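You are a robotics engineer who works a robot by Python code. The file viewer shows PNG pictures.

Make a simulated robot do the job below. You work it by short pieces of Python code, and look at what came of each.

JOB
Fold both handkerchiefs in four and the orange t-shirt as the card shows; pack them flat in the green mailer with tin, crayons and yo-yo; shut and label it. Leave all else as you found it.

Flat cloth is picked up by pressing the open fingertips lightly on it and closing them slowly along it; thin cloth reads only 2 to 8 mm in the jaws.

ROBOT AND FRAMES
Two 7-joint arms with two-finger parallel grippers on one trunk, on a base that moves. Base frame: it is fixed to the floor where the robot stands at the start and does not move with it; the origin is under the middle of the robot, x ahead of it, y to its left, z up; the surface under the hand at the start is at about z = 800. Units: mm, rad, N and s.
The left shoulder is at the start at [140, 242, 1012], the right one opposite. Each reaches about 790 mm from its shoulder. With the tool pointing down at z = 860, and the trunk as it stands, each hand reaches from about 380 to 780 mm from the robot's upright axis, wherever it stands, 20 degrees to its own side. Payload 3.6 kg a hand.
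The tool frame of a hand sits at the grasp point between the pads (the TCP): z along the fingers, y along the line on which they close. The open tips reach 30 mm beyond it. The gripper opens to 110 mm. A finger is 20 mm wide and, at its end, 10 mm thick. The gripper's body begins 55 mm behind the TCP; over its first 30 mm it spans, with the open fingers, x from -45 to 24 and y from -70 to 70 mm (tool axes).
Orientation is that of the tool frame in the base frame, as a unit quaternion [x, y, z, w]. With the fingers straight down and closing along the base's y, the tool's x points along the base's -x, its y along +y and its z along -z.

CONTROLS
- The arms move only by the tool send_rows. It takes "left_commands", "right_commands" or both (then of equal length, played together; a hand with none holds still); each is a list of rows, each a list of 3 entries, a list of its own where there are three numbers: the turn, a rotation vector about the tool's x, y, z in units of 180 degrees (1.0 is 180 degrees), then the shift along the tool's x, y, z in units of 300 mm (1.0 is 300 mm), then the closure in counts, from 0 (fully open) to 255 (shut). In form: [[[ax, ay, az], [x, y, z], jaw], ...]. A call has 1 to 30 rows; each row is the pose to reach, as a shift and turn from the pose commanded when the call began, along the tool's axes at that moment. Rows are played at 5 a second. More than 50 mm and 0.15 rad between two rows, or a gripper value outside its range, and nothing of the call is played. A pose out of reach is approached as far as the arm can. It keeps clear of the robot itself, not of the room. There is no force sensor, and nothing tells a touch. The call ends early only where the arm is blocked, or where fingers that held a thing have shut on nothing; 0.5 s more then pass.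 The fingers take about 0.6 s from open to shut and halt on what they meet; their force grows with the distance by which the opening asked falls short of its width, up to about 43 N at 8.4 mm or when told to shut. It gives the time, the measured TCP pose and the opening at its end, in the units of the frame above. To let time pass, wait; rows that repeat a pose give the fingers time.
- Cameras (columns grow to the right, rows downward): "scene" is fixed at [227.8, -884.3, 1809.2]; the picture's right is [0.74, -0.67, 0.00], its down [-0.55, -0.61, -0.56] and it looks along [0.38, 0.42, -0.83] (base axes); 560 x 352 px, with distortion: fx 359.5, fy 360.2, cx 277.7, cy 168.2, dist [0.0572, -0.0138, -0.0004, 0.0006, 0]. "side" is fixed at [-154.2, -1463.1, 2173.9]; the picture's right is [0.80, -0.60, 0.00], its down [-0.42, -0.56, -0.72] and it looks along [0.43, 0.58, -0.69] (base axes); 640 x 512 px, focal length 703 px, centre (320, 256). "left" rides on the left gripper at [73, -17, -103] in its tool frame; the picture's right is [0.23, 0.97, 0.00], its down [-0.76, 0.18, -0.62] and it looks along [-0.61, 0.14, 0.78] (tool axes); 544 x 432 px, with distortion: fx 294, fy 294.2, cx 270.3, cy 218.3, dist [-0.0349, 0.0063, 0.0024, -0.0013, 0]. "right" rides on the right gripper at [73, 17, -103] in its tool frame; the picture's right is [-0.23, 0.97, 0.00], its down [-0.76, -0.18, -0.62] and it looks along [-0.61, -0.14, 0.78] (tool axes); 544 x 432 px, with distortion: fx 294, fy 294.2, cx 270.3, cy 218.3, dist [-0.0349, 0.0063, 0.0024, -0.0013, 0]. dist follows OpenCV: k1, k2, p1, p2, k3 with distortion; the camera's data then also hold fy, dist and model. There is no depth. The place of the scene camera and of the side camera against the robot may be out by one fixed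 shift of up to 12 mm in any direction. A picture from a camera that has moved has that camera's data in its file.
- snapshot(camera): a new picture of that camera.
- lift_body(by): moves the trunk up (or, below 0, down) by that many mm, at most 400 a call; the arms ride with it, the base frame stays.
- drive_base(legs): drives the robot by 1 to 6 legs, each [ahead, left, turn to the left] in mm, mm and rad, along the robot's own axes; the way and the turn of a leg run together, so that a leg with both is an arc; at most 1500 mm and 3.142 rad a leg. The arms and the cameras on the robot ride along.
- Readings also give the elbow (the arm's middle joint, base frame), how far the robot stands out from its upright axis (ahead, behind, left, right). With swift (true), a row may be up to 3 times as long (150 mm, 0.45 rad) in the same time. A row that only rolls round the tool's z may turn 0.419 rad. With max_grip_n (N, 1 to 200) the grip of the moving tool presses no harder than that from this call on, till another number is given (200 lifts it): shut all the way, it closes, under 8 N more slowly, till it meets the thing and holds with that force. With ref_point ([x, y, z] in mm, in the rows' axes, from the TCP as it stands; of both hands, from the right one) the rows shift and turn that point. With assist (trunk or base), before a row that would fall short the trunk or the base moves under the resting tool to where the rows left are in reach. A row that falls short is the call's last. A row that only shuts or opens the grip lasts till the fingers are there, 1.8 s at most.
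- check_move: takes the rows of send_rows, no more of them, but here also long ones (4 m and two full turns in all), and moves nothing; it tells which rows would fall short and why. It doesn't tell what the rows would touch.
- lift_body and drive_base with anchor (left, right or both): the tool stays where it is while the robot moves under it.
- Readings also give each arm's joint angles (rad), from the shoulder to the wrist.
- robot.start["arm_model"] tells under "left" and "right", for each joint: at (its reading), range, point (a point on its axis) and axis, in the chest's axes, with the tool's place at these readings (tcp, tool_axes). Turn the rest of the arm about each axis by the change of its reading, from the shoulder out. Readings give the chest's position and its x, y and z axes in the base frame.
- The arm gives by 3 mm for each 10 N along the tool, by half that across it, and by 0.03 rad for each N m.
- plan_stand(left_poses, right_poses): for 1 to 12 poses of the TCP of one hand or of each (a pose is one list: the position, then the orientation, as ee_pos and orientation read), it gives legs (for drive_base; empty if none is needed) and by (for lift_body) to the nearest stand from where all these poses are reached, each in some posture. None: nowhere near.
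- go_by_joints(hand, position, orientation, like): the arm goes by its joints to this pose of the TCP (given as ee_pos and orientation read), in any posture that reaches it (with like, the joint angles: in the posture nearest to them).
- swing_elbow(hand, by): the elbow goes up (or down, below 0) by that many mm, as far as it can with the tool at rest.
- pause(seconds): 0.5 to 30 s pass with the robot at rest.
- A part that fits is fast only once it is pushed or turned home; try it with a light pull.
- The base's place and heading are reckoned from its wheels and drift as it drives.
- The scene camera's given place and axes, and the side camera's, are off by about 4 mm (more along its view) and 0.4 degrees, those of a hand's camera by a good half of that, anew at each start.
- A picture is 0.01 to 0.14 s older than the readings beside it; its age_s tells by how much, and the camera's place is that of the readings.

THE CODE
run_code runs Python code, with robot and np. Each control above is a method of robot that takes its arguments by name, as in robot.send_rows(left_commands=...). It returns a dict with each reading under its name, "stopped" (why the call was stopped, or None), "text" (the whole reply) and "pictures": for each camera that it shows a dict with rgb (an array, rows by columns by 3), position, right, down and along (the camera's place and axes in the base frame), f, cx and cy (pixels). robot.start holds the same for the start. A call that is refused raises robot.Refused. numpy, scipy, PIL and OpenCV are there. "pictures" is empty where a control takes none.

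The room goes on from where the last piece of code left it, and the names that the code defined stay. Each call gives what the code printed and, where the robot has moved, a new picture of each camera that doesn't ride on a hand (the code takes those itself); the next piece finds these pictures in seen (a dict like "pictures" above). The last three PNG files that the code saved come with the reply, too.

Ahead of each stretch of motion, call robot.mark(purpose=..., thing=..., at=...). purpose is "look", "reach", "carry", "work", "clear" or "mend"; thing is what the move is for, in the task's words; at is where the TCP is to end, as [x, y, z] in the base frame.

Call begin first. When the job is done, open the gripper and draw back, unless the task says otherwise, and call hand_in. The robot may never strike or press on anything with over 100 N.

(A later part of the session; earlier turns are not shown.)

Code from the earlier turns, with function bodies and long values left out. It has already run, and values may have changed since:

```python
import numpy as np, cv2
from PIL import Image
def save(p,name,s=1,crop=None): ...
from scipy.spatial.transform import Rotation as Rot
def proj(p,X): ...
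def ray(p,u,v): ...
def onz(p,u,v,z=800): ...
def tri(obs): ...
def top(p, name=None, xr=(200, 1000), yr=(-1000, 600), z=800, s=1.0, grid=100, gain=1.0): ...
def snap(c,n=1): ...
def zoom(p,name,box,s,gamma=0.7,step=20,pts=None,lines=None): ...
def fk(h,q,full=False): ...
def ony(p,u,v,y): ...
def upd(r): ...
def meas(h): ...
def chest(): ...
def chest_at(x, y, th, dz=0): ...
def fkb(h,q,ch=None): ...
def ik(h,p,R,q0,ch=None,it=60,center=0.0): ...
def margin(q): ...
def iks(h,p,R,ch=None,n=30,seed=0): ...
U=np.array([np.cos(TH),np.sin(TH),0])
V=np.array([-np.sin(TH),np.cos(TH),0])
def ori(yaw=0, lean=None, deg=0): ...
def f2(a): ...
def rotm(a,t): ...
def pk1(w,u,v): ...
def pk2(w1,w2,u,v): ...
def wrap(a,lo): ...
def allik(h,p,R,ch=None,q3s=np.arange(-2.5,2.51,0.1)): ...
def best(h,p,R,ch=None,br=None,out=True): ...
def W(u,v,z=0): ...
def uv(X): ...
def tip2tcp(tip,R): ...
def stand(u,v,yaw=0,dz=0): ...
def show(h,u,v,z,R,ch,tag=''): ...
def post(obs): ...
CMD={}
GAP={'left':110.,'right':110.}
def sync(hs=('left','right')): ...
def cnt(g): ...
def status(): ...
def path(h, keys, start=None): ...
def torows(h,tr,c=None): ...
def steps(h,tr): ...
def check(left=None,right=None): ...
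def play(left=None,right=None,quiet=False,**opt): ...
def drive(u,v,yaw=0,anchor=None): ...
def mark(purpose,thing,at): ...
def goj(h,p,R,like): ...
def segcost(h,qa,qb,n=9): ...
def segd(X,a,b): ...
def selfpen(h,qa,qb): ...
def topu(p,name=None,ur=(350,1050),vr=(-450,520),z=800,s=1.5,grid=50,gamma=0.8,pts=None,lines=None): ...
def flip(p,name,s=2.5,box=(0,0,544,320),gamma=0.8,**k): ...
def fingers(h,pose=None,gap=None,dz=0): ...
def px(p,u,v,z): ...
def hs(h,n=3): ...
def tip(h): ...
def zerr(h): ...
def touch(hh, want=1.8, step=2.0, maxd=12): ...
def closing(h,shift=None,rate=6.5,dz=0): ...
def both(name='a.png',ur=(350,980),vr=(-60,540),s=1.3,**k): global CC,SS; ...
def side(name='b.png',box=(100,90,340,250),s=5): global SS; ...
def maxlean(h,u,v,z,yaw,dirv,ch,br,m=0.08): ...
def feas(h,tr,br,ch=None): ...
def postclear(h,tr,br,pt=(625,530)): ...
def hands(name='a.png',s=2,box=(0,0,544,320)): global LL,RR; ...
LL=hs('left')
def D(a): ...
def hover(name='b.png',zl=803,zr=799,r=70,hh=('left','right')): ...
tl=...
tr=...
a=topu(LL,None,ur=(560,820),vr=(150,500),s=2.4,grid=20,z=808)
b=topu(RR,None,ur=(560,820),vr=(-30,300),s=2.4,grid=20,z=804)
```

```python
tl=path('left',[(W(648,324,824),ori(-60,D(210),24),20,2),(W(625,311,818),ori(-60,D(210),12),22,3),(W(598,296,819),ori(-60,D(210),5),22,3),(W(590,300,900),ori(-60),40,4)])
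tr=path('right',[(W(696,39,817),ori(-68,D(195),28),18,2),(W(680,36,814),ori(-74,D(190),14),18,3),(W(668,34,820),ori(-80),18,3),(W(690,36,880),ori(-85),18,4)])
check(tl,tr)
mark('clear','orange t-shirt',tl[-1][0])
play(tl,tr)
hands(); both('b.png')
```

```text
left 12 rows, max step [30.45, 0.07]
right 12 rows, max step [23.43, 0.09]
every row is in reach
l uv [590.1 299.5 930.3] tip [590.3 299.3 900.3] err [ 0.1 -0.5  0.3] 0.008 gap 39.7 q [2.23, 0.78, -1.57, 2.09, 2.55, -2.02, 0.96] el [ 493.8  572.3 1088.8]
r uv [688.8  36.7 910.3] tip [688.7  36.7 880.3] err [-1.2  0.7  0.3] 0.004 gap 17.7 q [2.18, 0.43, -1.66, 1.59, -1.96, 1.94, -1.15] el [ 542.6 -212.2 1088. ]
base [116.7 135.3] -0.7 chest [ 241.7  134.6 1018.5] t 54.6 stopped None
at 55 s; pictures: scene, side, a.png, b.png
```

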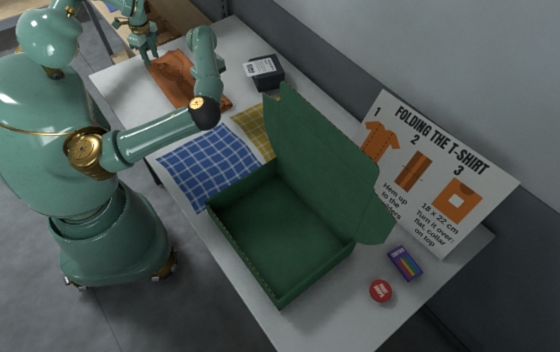

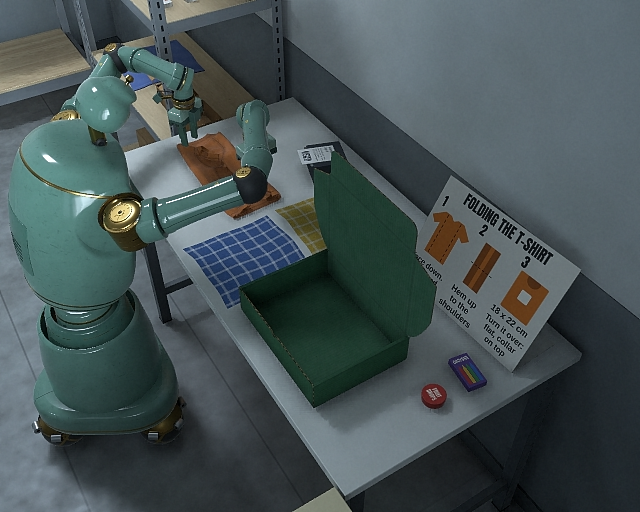

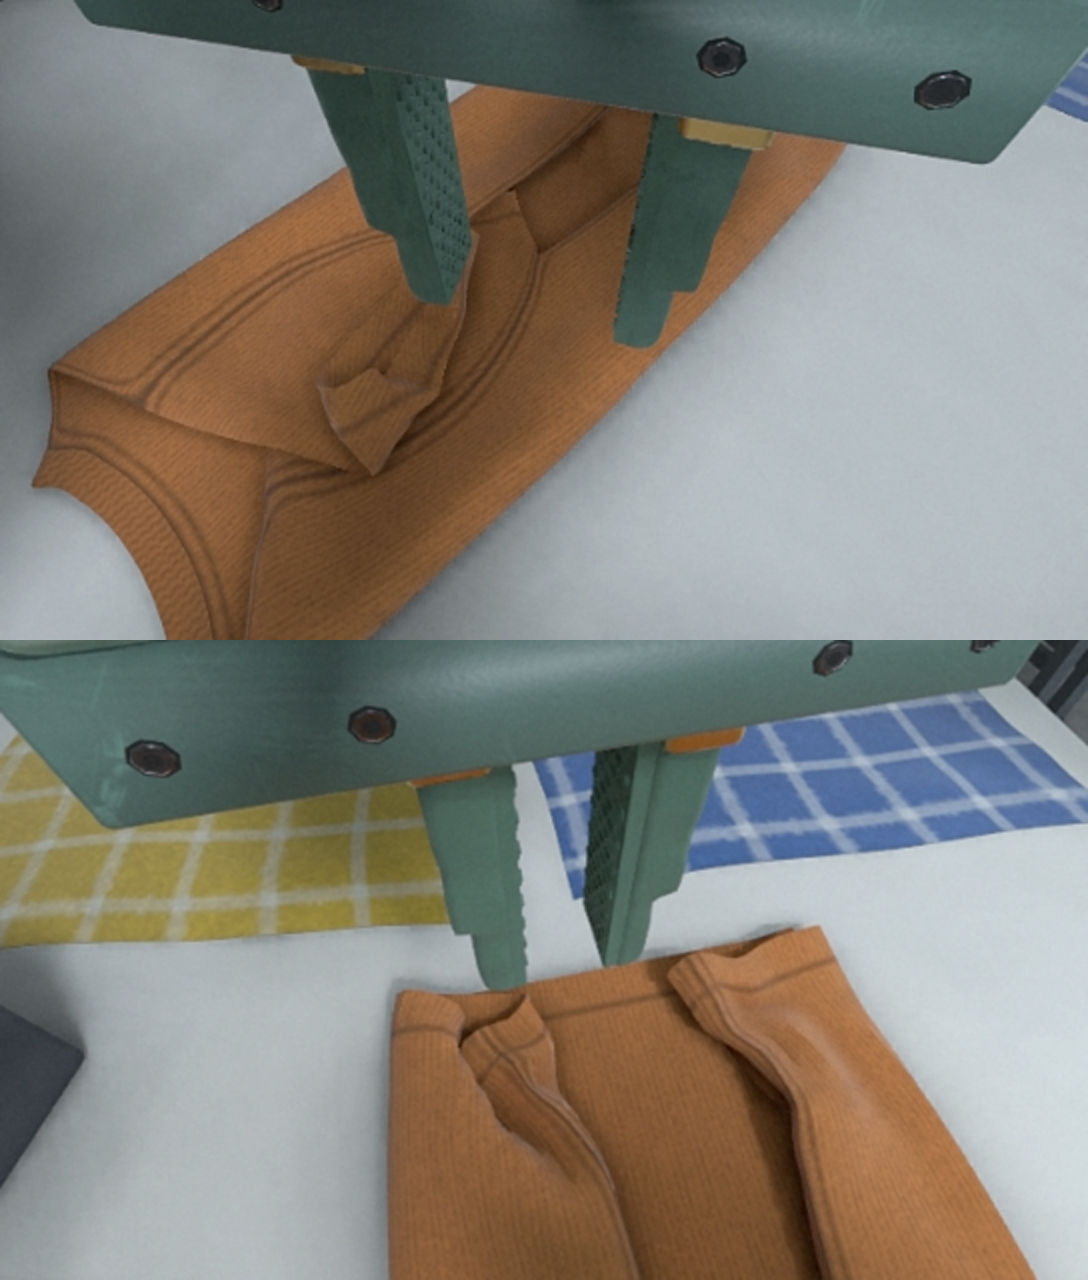

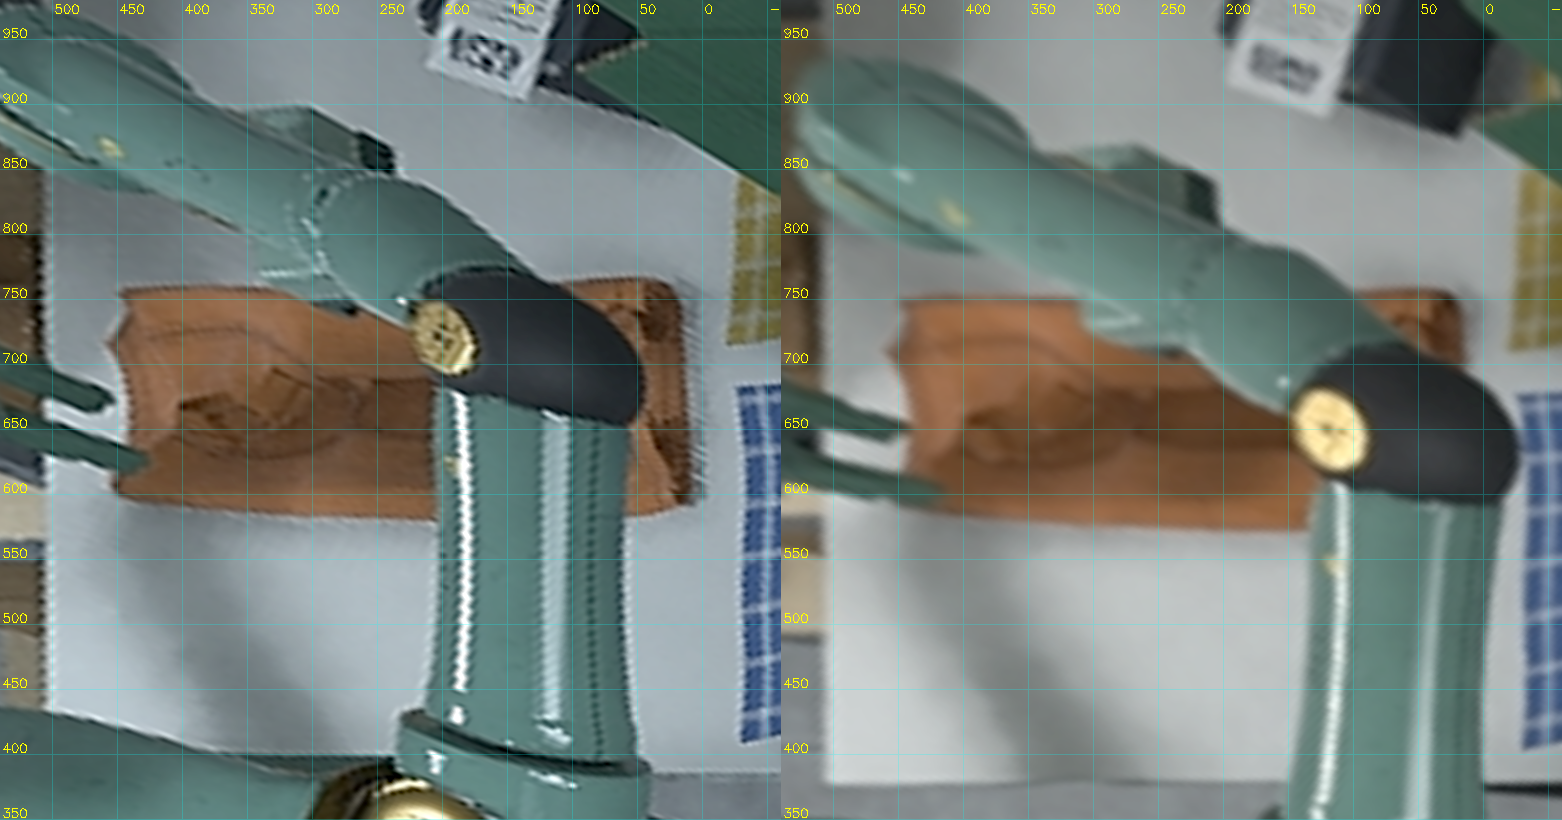

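```python
def ori2(yaw,du=0,dv=0):
    # lean of the wrist: du degrees toward +u, then dv toward +v
    return Rot.from_rotvec(-U*np.radians(dv))*Rot.from_rotvec(V*np.radians(du))*ori(yaw)
RLs=ori2(0,-8,-5); RRs=ori2(-180,4,-5)
ch=chest()
show('left',603,25,802,RLs,ch); show('right',736,30,799,RRs,ch)
show('left',603,45,802,ori2(0,-8,-18),ch); show('right',736,50,799,ori2(-180,4,-18),ch)
ch=stand(117,410)
show('left',603,388,830,ori2(0,-8,20),ch); show('right',736,388,827,ori2(-180,2,20),ch)
tl=path('left',[(W(590,150,895),ori2(-25,-8,-2),44,6),(W(601,26,850),RLs,44,6)]); tr=path('right',[(W(735,30,875),ori2(-138,4,-3),30,6),(W(737,30,847),RRs,44,6)])
check(tl,tr)
```

```text
l  603 25  | [1.96, -0.16, -1.6, 1.48, -2.31, 2.0, -2.17] el[564.0, 295.0, 1027.0] m0.24 | [1.96, -0.16, -1.6, 1.48, 2.15, -2.0, 2.3] el[564.0, 295.0, 1027.0] m0.24
r  736 30  | [1.94, 0.4, -1.6, 1.34, -2.02, 1.86, 0.34] el[556.0, -203.0, 1020.0] m0.80 | [1.76, 0.37, -1.3, 1.34, 2.22, -2.12, -1.48] el[555.0, -198.0, 974.0] m0.64
l  603 45  | [1.93, -0.26, -1.6, 1.35, -2.56, 2.36, -2.45] el[555.0, 267.0, 1017.0] m0.15 | [1.93, -0.26, -1.6, 1.35, 2.35, -2.36, 2.46] el[555.0, 267.0, 1017.0] m0.15
r  736 50  | [1.92, 0.47, -1.6, 1.37, -1.78, 1.61, 0.37] el[548.0, -224.0, 1014.0] m0.87 | [1.56, 0.38, -1.0, 1.37, 2.14, -2.13, -1.54] el[544.0, -201.0, 924.0] m0.72
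l  603 388  | [2.4, 0.33, -2.0, 2.03, -1.67, 0.94, -1.74] el[534.0, 728.0, 1142.0] m0.48 | [2.4, 0.33, -2.0, 2.03, 1.97, -0.94, 1.9] el[534.0, 728.0, 1142.0] m0.48
r  736 388  | [2.02, -0.11, -1.7, 0.9, -2.42, 2.33, 0.14] el[566.0, 235.0, 1041.0] m0.29 | [1.97, -0.11, -1.6, 0.9, 2.41, -2.43, -1.22] el[567.0, 234.0, 1029.0] m0.29
left 12 rows, max step [26.84, 0.1]
right 12 rows, max step [11.49, 0.15]
every row is in reach
at 55 s; pictures: scene, side
```

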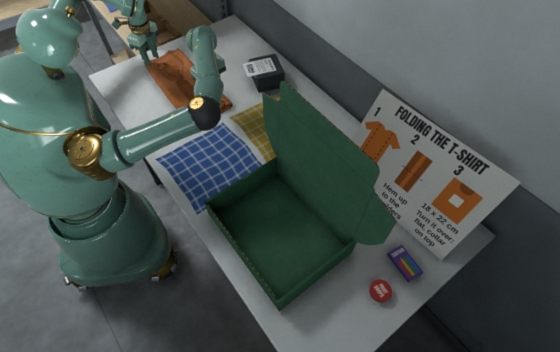

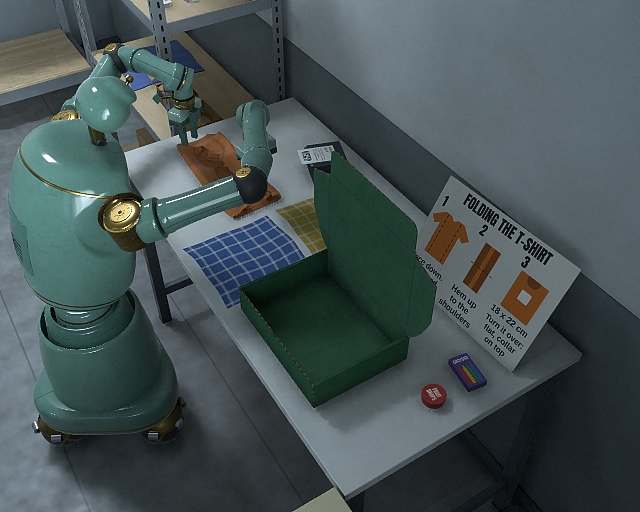

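```python
mark('reach','orange t-shirt',W(601,26,832))
play(tl,tr)
hands(); hover(zl=808,zr=804)
```

```text
Traceback (most recent call last):
  File "code45", line 3, in <module>
    play(tl,tr)
    ~~~~^^^^^^^
  File "code10", line 43, in play
    r=upd(robot.send_rows(**{h+'_commands':torows(h,T[h][i:i+m]) for h in T},**opt))
          ~~~~~~~~~~~~~~~^^^^^^^^^^^^^^^^^^^^^^^^^^^^^^^^^^^^^^^^^^^^^^^^^^^^^^^^^^
Refused: row 1 steps farther than a row can; nothing moved
at 55 s; pictures: scene, side
```

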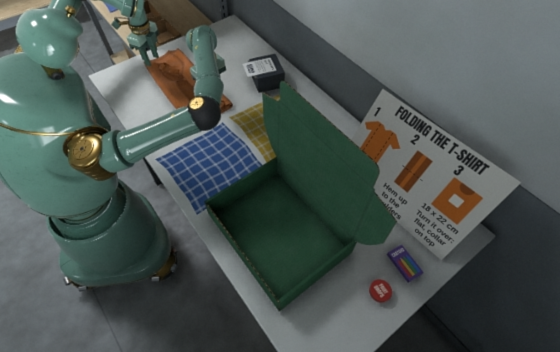

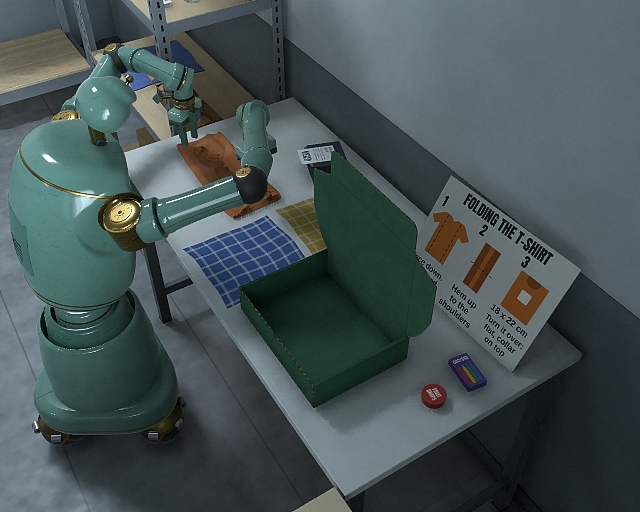

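```python
tl=path('left',[(W(590,150,895),ori2(-25,-8,-2),44,7),(W(601,26,850),RLs,44,6)]); tr=path('right',[(W(735,30,875),ori2(-138,4,-3),30,7),(W(737,30,847),RRs,44,6)])
play(tl,tr)
hands(); hover(zl=808,zr=804)
```

```text
l uv [597.   23.7 878.9] tip [601.2  26.4 849.3] err [ 0.2  0.3 -0.7] 0.004 gap 42.8 q [2.34, -0.19, -1.83, 1.47, 2.4, -1.66, 2.07] el [ 536.9  286.8 1130.8]
r uv [738.4  26.8 876.4] tip [736.2  29.4 846.6] err [-0.7 -0.6 -0.4] 0.005 gap 43.7 q [1.97, 0.39, -1.5, 1.32, -2.1, 2.03, 0.26] el [ 555.7 -201.3 1033.9]
base [116.7 135.3] -0.7 chest [ 241.1  135.  1019.5] t 57.7 stopped None
at 58 s; pictures: scene, side, a.png, b.png
```

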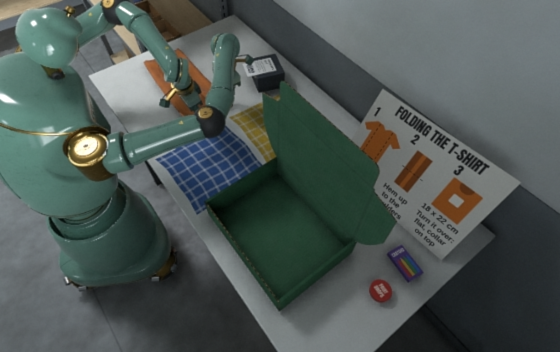

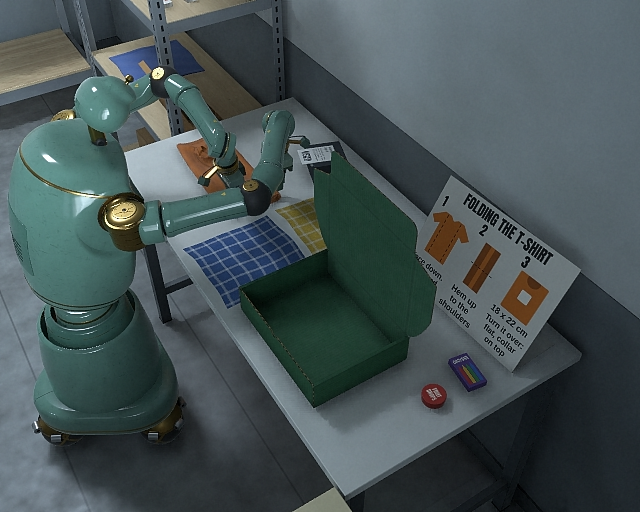

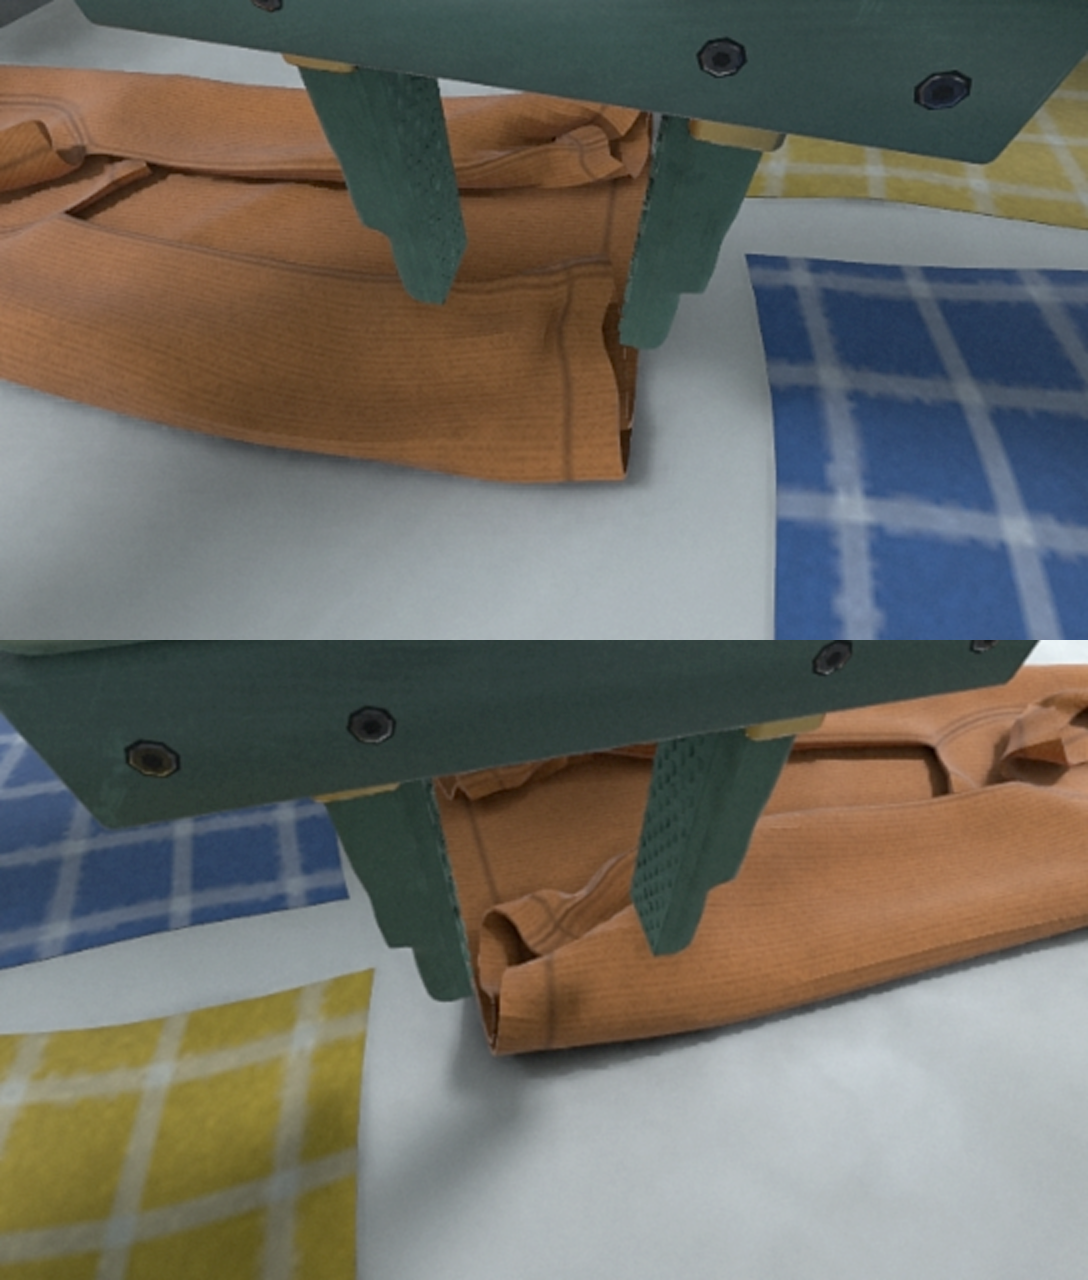

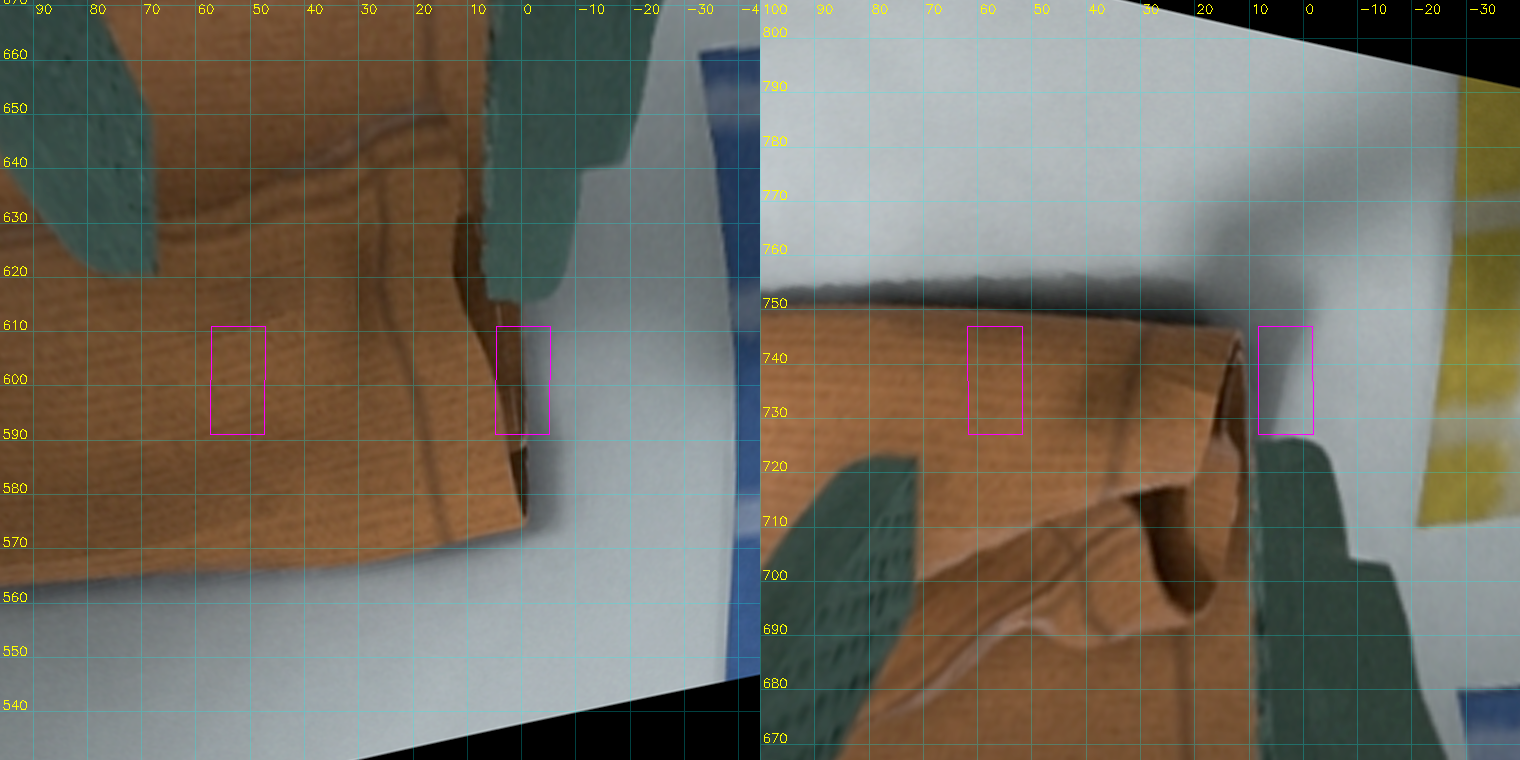

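```python
mark('reach','orange t-shirt',W(591,17,833))
play(path('left',[(W(595,20,802),None,None,4)]),path('right',[(W(734,31,799),None,None,4)]),quiet=True)
print(zerr('left'),zerr('right'))
touch(['left','right'],want=2.0)
hands('b.png',s=3,box=(70,20,470,280))
def scoop(h,shift,R1,rate=6.0):
    g=GAP[h]; n=max(1,int(round((g-13)/rate))); t0=tip(h)
    return path(h,[(t0+shift*(g-13)/(g-8),R1,13,n)])+[(tip2tcp(t0+shift,R1),R1,0.)]*3
mark('work','orange t-shirt',CMD['left'][0])
play(scoop('left',V*17,ori2(0,-8,-13)),scoop('right',V*17,ori2(-180,4,-13)))
hands(s=3,box=(70,20,470,280))
```

```text
2.4 0.4
{'left': (802.0, 2.4), 'right': (797.0, 1.6)}
l uv [590.8  29.9 832.3] tip [595.   36.6 803.4] err [ 0.  -0.4  1.4] 0.001 gap 6.2 q [2.29, -0.29, -1.93, 1.42, 2.4, -1.7, 2.1] el [ 535.2  259.5 1111. ]
r uv [734.7  41.7 828.4] tip [732.7  48.3 799.2] err [-1.4  0.4  2.2] 0.007 gap 6.5 q [1.81, 0.43, -1.41, 1.38, -2.09, 1.85, 0.34] el [ 551.6 -212.5  987.9]
base [116.6 135.4] -0.6 chest [ 240.7  134.5 1019.4] t 61.3 stopped None
at 62 s; pictures: scene, side, b.png, a.png
```

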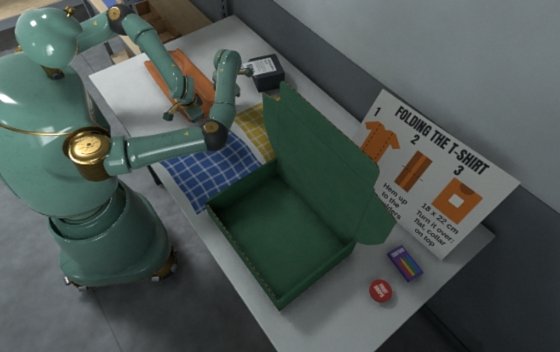

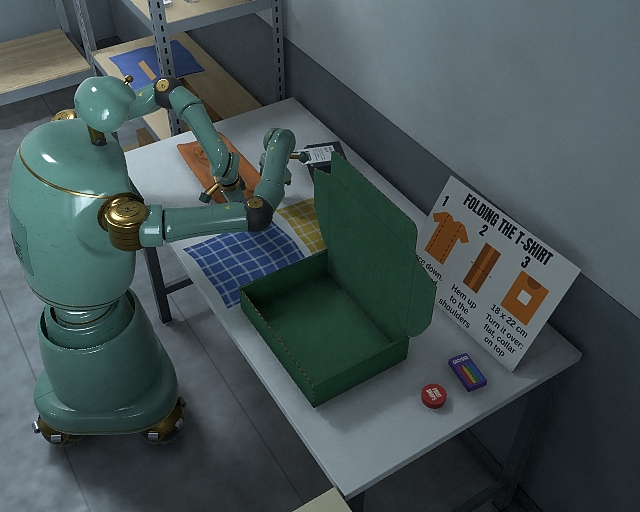

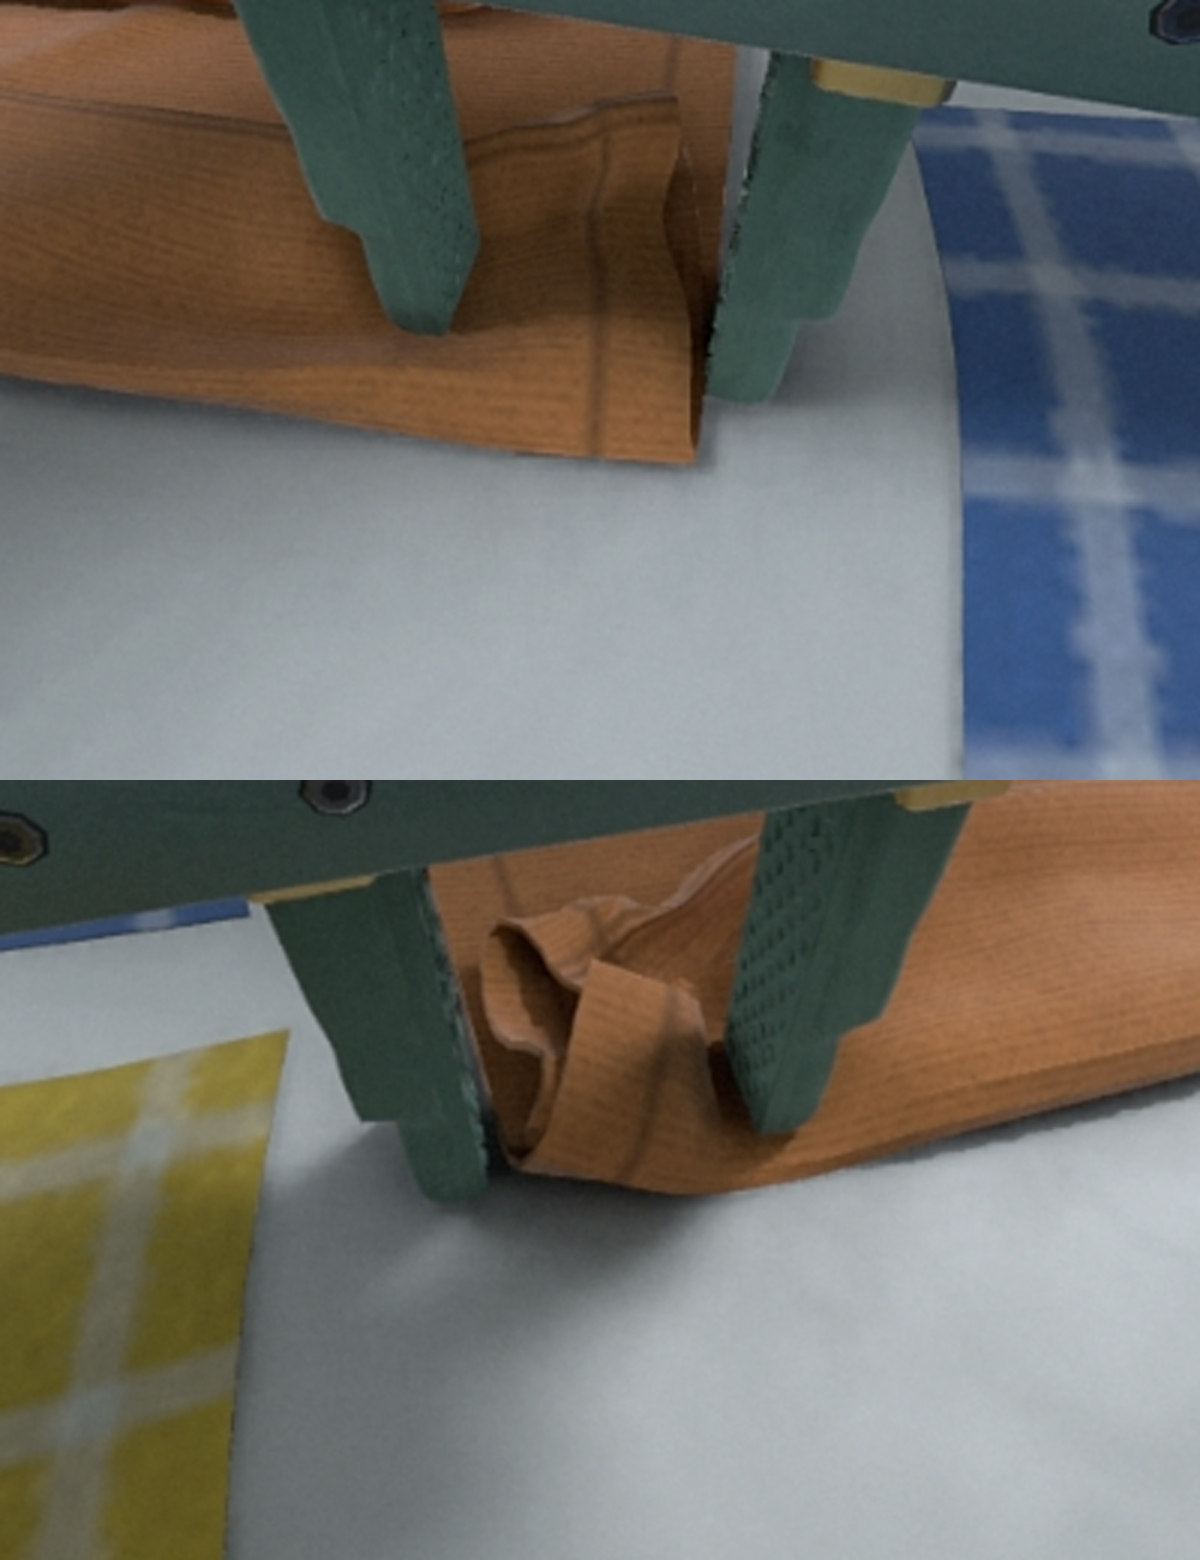

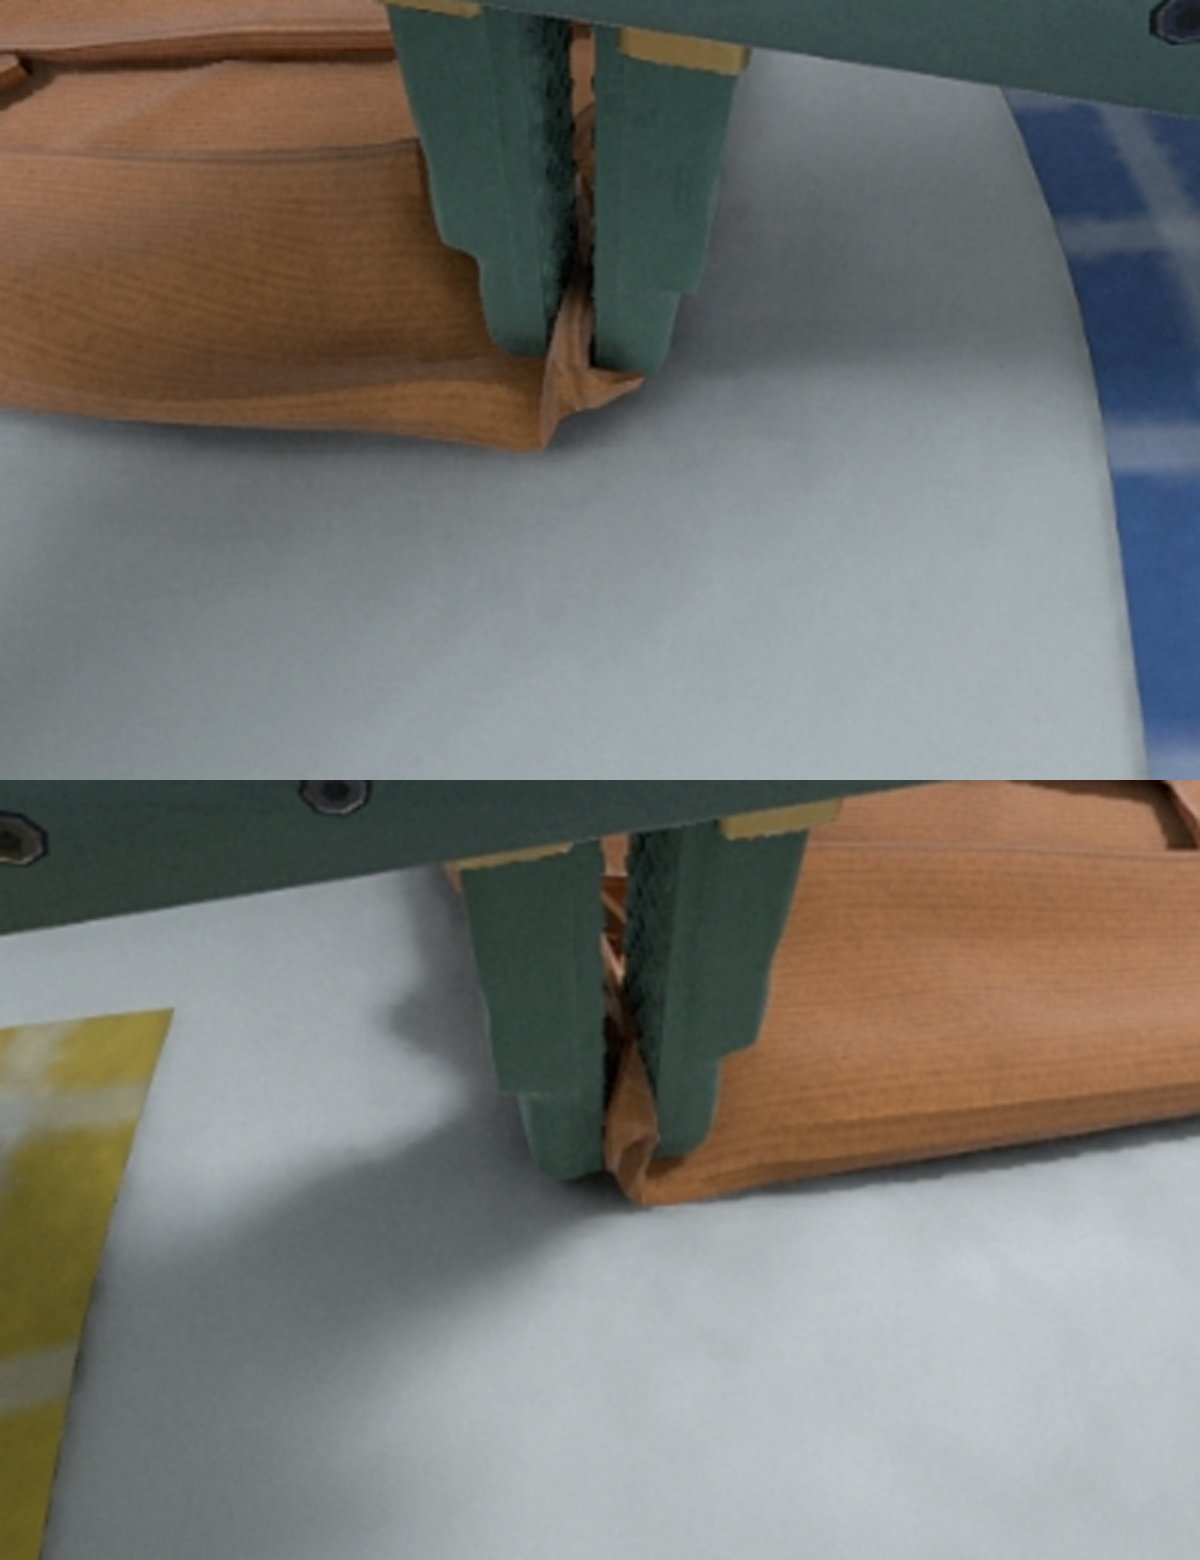

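```python
tl=path('left',[(W(595,48,855),ori2(0,-8,-8),None,4),(W(594,80,905),ori2(0,-8,-3),None,3),(W(593,122,938),ori2(0,-8,2),None,3)])
tr=path('right',[(W(734,58,851),ori2(-180,4,-8),None,4),(W(734,87,901),ori2(-180,4,-3),None,3),(W(733,126,934),ori2(-180,4,2),None,3)])
check(tl,tr)
mark('work','orange t-shirt',tl[-1][0])
play(tl,tr)
hands(); side(box=(160,100,330,230),s=7);
```

```text
left 10 rows, max step [21.89, 0.03]
right 10 rows, max step [21.24, 0.03]
every row is in reach
l uv [588.4 123.  967.5] tip [592.6 121.9 937.8] err [-0.4 -0.1 -0.2] 0.004 gap 6.2 q [2.49, 0.23, -1.71, 1.83, 2.48, -1.68, 2.06] el [ 524.8  416.1 1178. ]
r uv [734.4 127.  964.4] tip [732.4 125.9 934.5] err [-0.7 -0.1  0.5] 0.003 gap 6.2 q [2.22, -0.01, -1.62, 0.92, -2.06, 2.24, 0.14] el [ 555.9  -77.9 1105.1]
base [116.7 135.3] -0.7 chest [ 241.7  134.6 1018.6] t 64.0 stopped None
at 64 s; pictures: scene, side, a.png, b.png
```

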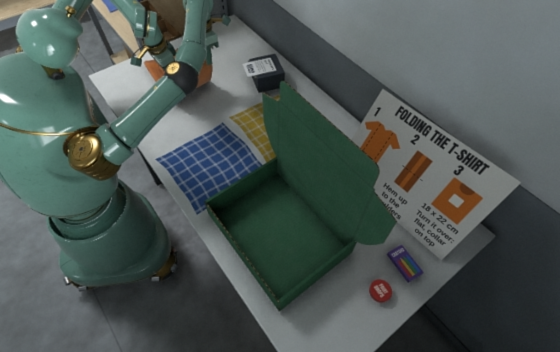

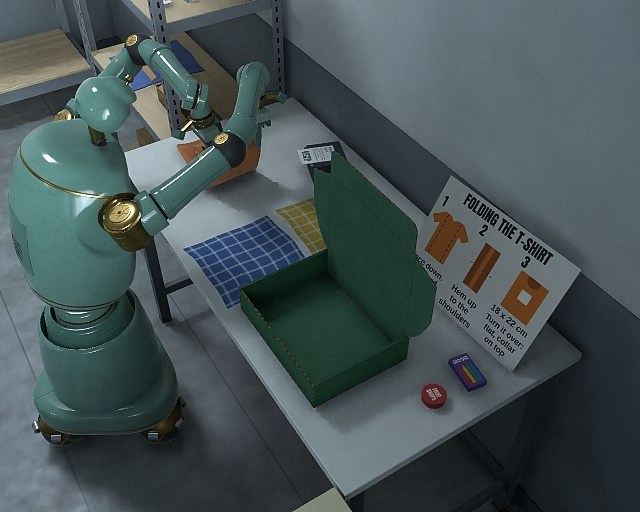

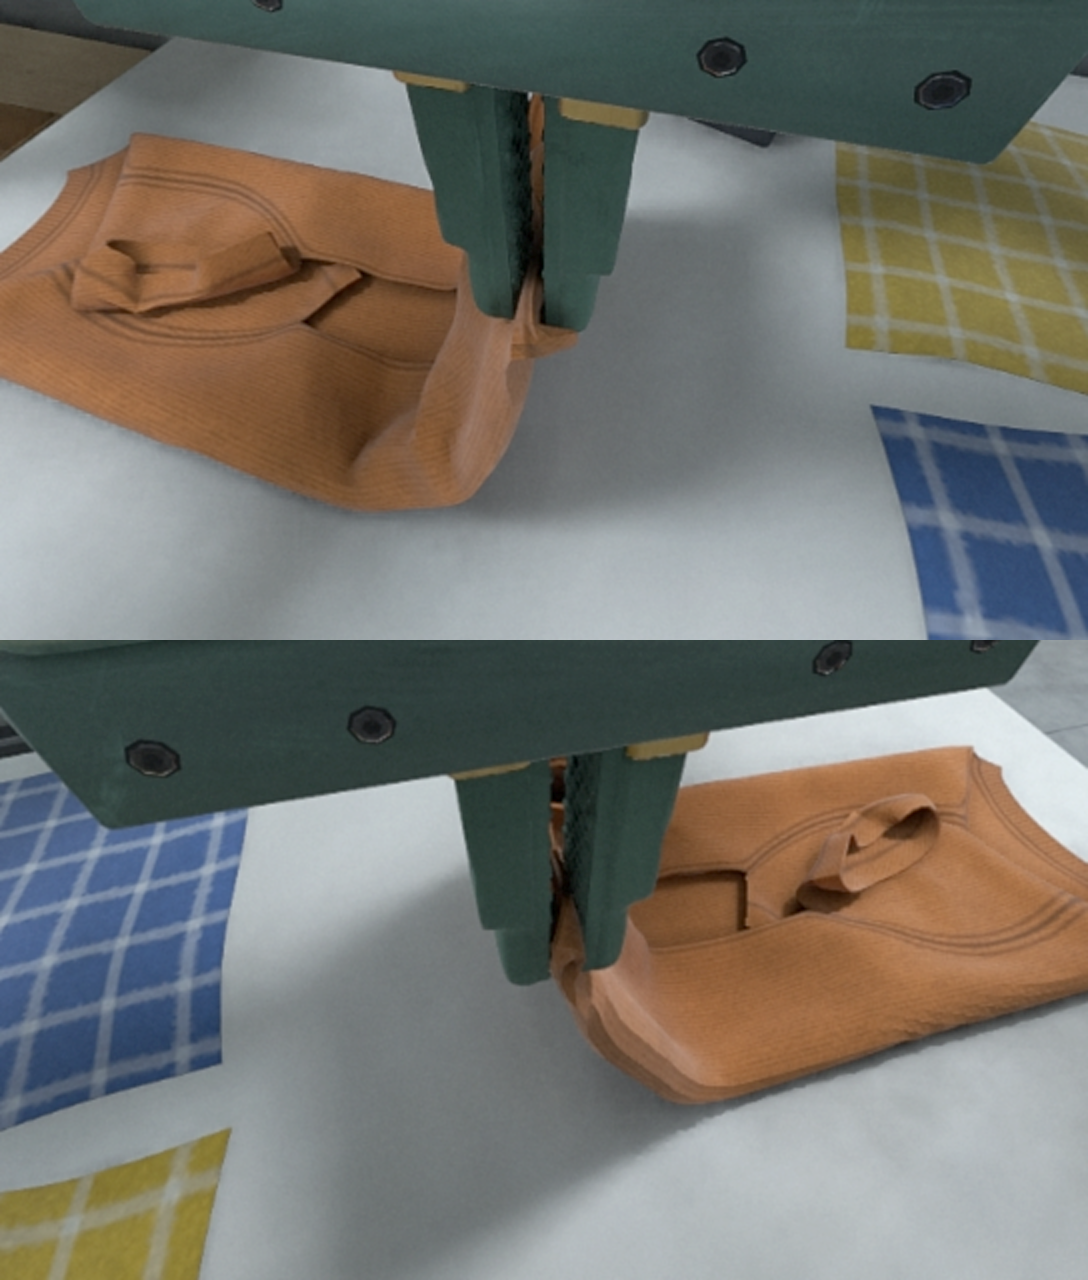

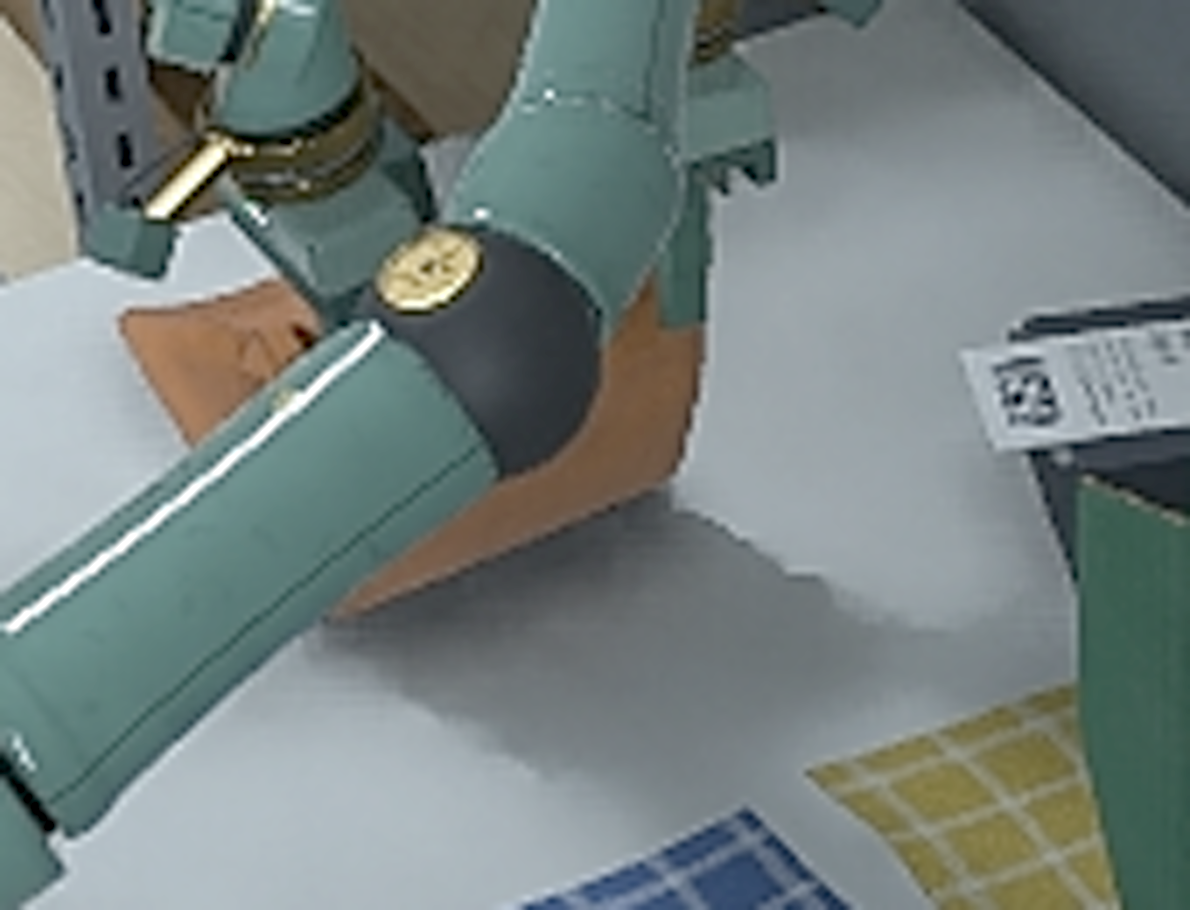

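```python
tl=path('left',[(W(592,188,960),ori2(0,-8,4),None,4)]); tr=path('right',[(W(732,188,956),ori2(-180,2,4),None,4)])
check(tl,tr)
mark('work','orange t-shirt',tl[-1][0])
play(tl,tr,quiet=True)
drive(117,410,anchor='both')
tl=path('left',[(W(592,265,955),ori2(0,-8,8),None,3),(W(591,335,915),ori2(0,-8,14),None,4),(W(590,374,868),ori2(0,-8,18),None,3),(W(590,385,842),ori2(0,-8,20),None,2)])
tr=path('right',[(W(732,262,951),ori2(-180,2,8),None,3),(W(731,329,911),ori2(-180,2,14),None,4),(W(730,367,864),ori2(-180,2,18),None,3),(W(730,378,838),ori2(-180,2,20),None,2)])
check(tl,tr)
hands()
```

```text
left 4 rows, max step [17.64, 0.01]
right 4 rows, max step [16.7, 0.01]
every row is in reach
l uv [588.5 184.7 989.1] tip [592.7 182.6 959.5] err [0. 0. 0.] 0.0 gap 6.2 q [2.5, -0.31, -1.67, 1.18, 2.61, -1.75, 2.0] el [ 500.9  481.5 1169. ]
r uv [732.8 184.5 985.8] tip [731.8 182.4 955.9] err [0. 0. 0.] 0.0 gap 6.2 q [2.31, 0.47, -1.69, 1.31, -2.08, 2.26, 0.02] el [ 530.4    4.4 1121.9]
base [118.1 361.8] -0.0 chest [ 241.9  361.  1017.7] t 70.8 stopped None
left 12 rows, max step [31.35, 0.03]
right 12 rows, max step [30.39, 0.03]
every row is in reach
at 71 s; pictures: scene, side, a.png
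```

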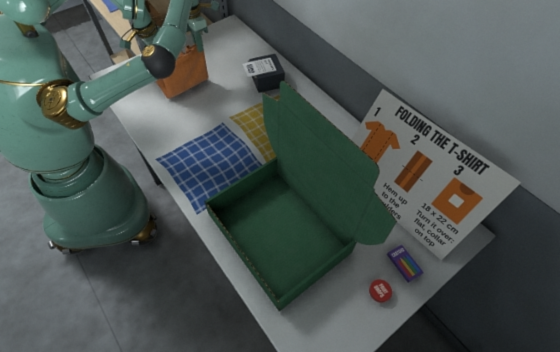

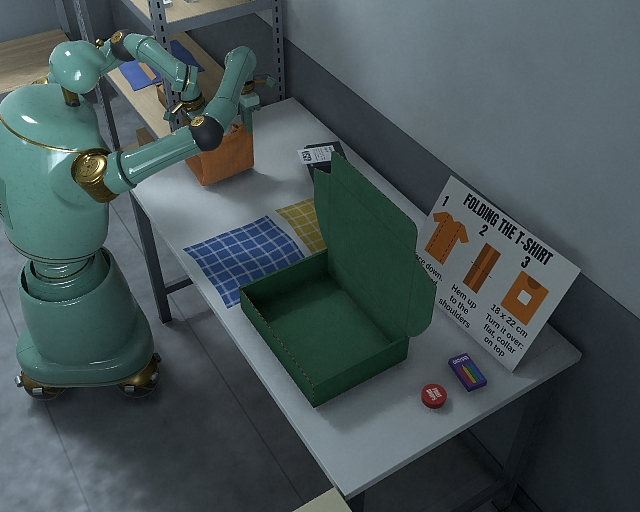

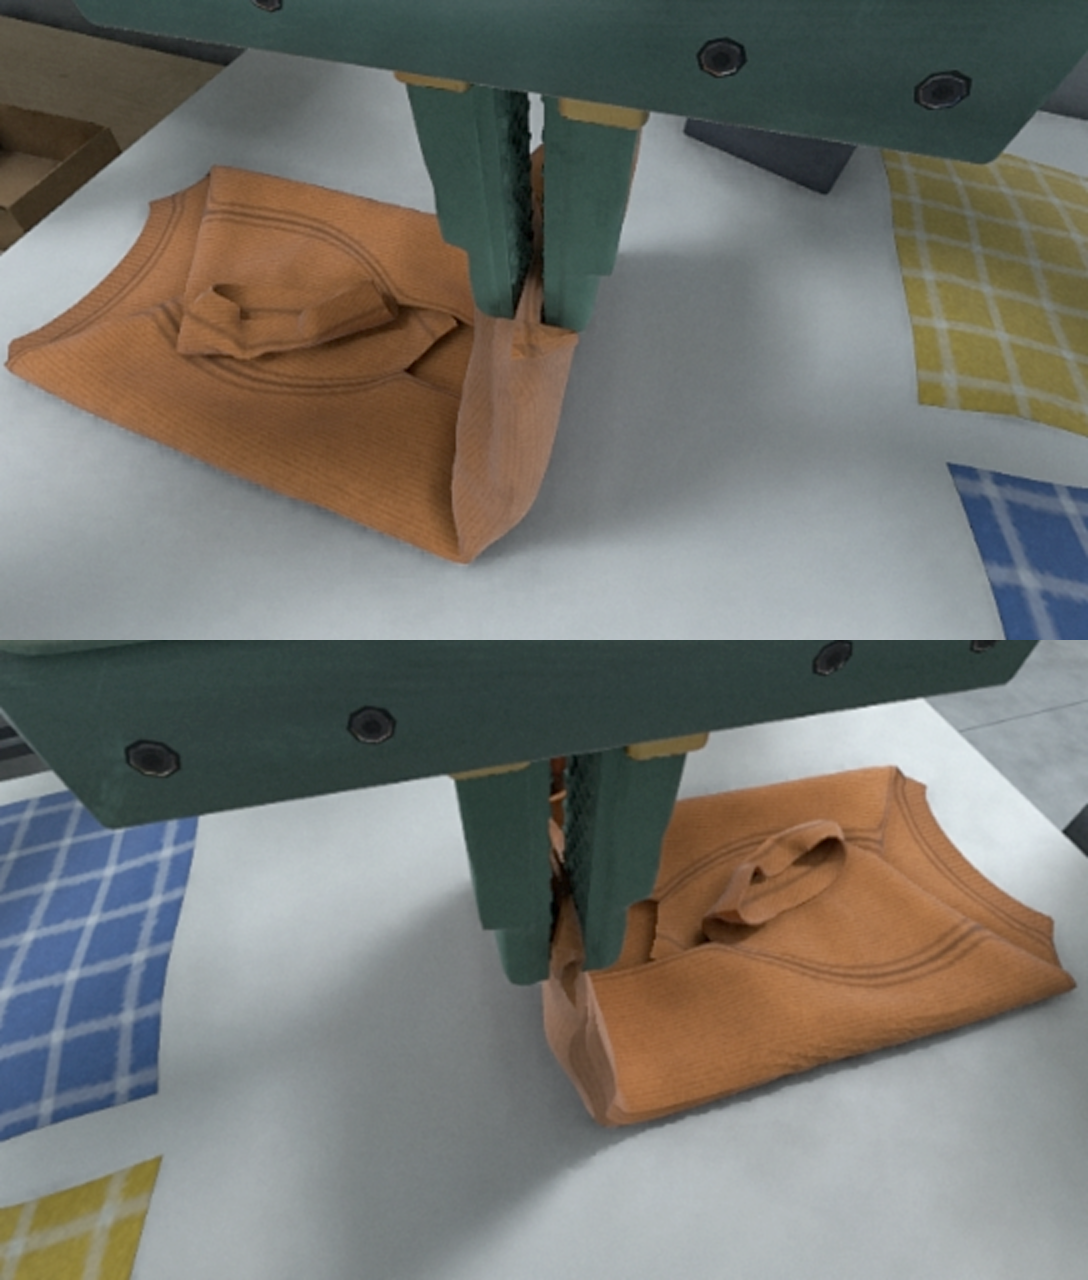

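```python
a=topu(LL,None,ur=(540,800),vr=(140,500),s=2.3,grid=20,z=805);b=topu(RR,None,ur=(540,800),vr=(140,500),s=2.3,grid=20,z=802)
Image.fromarray(np.hstack([a,b])).save('c.png')
```

```text
at 71 s; pictures: c.png
```

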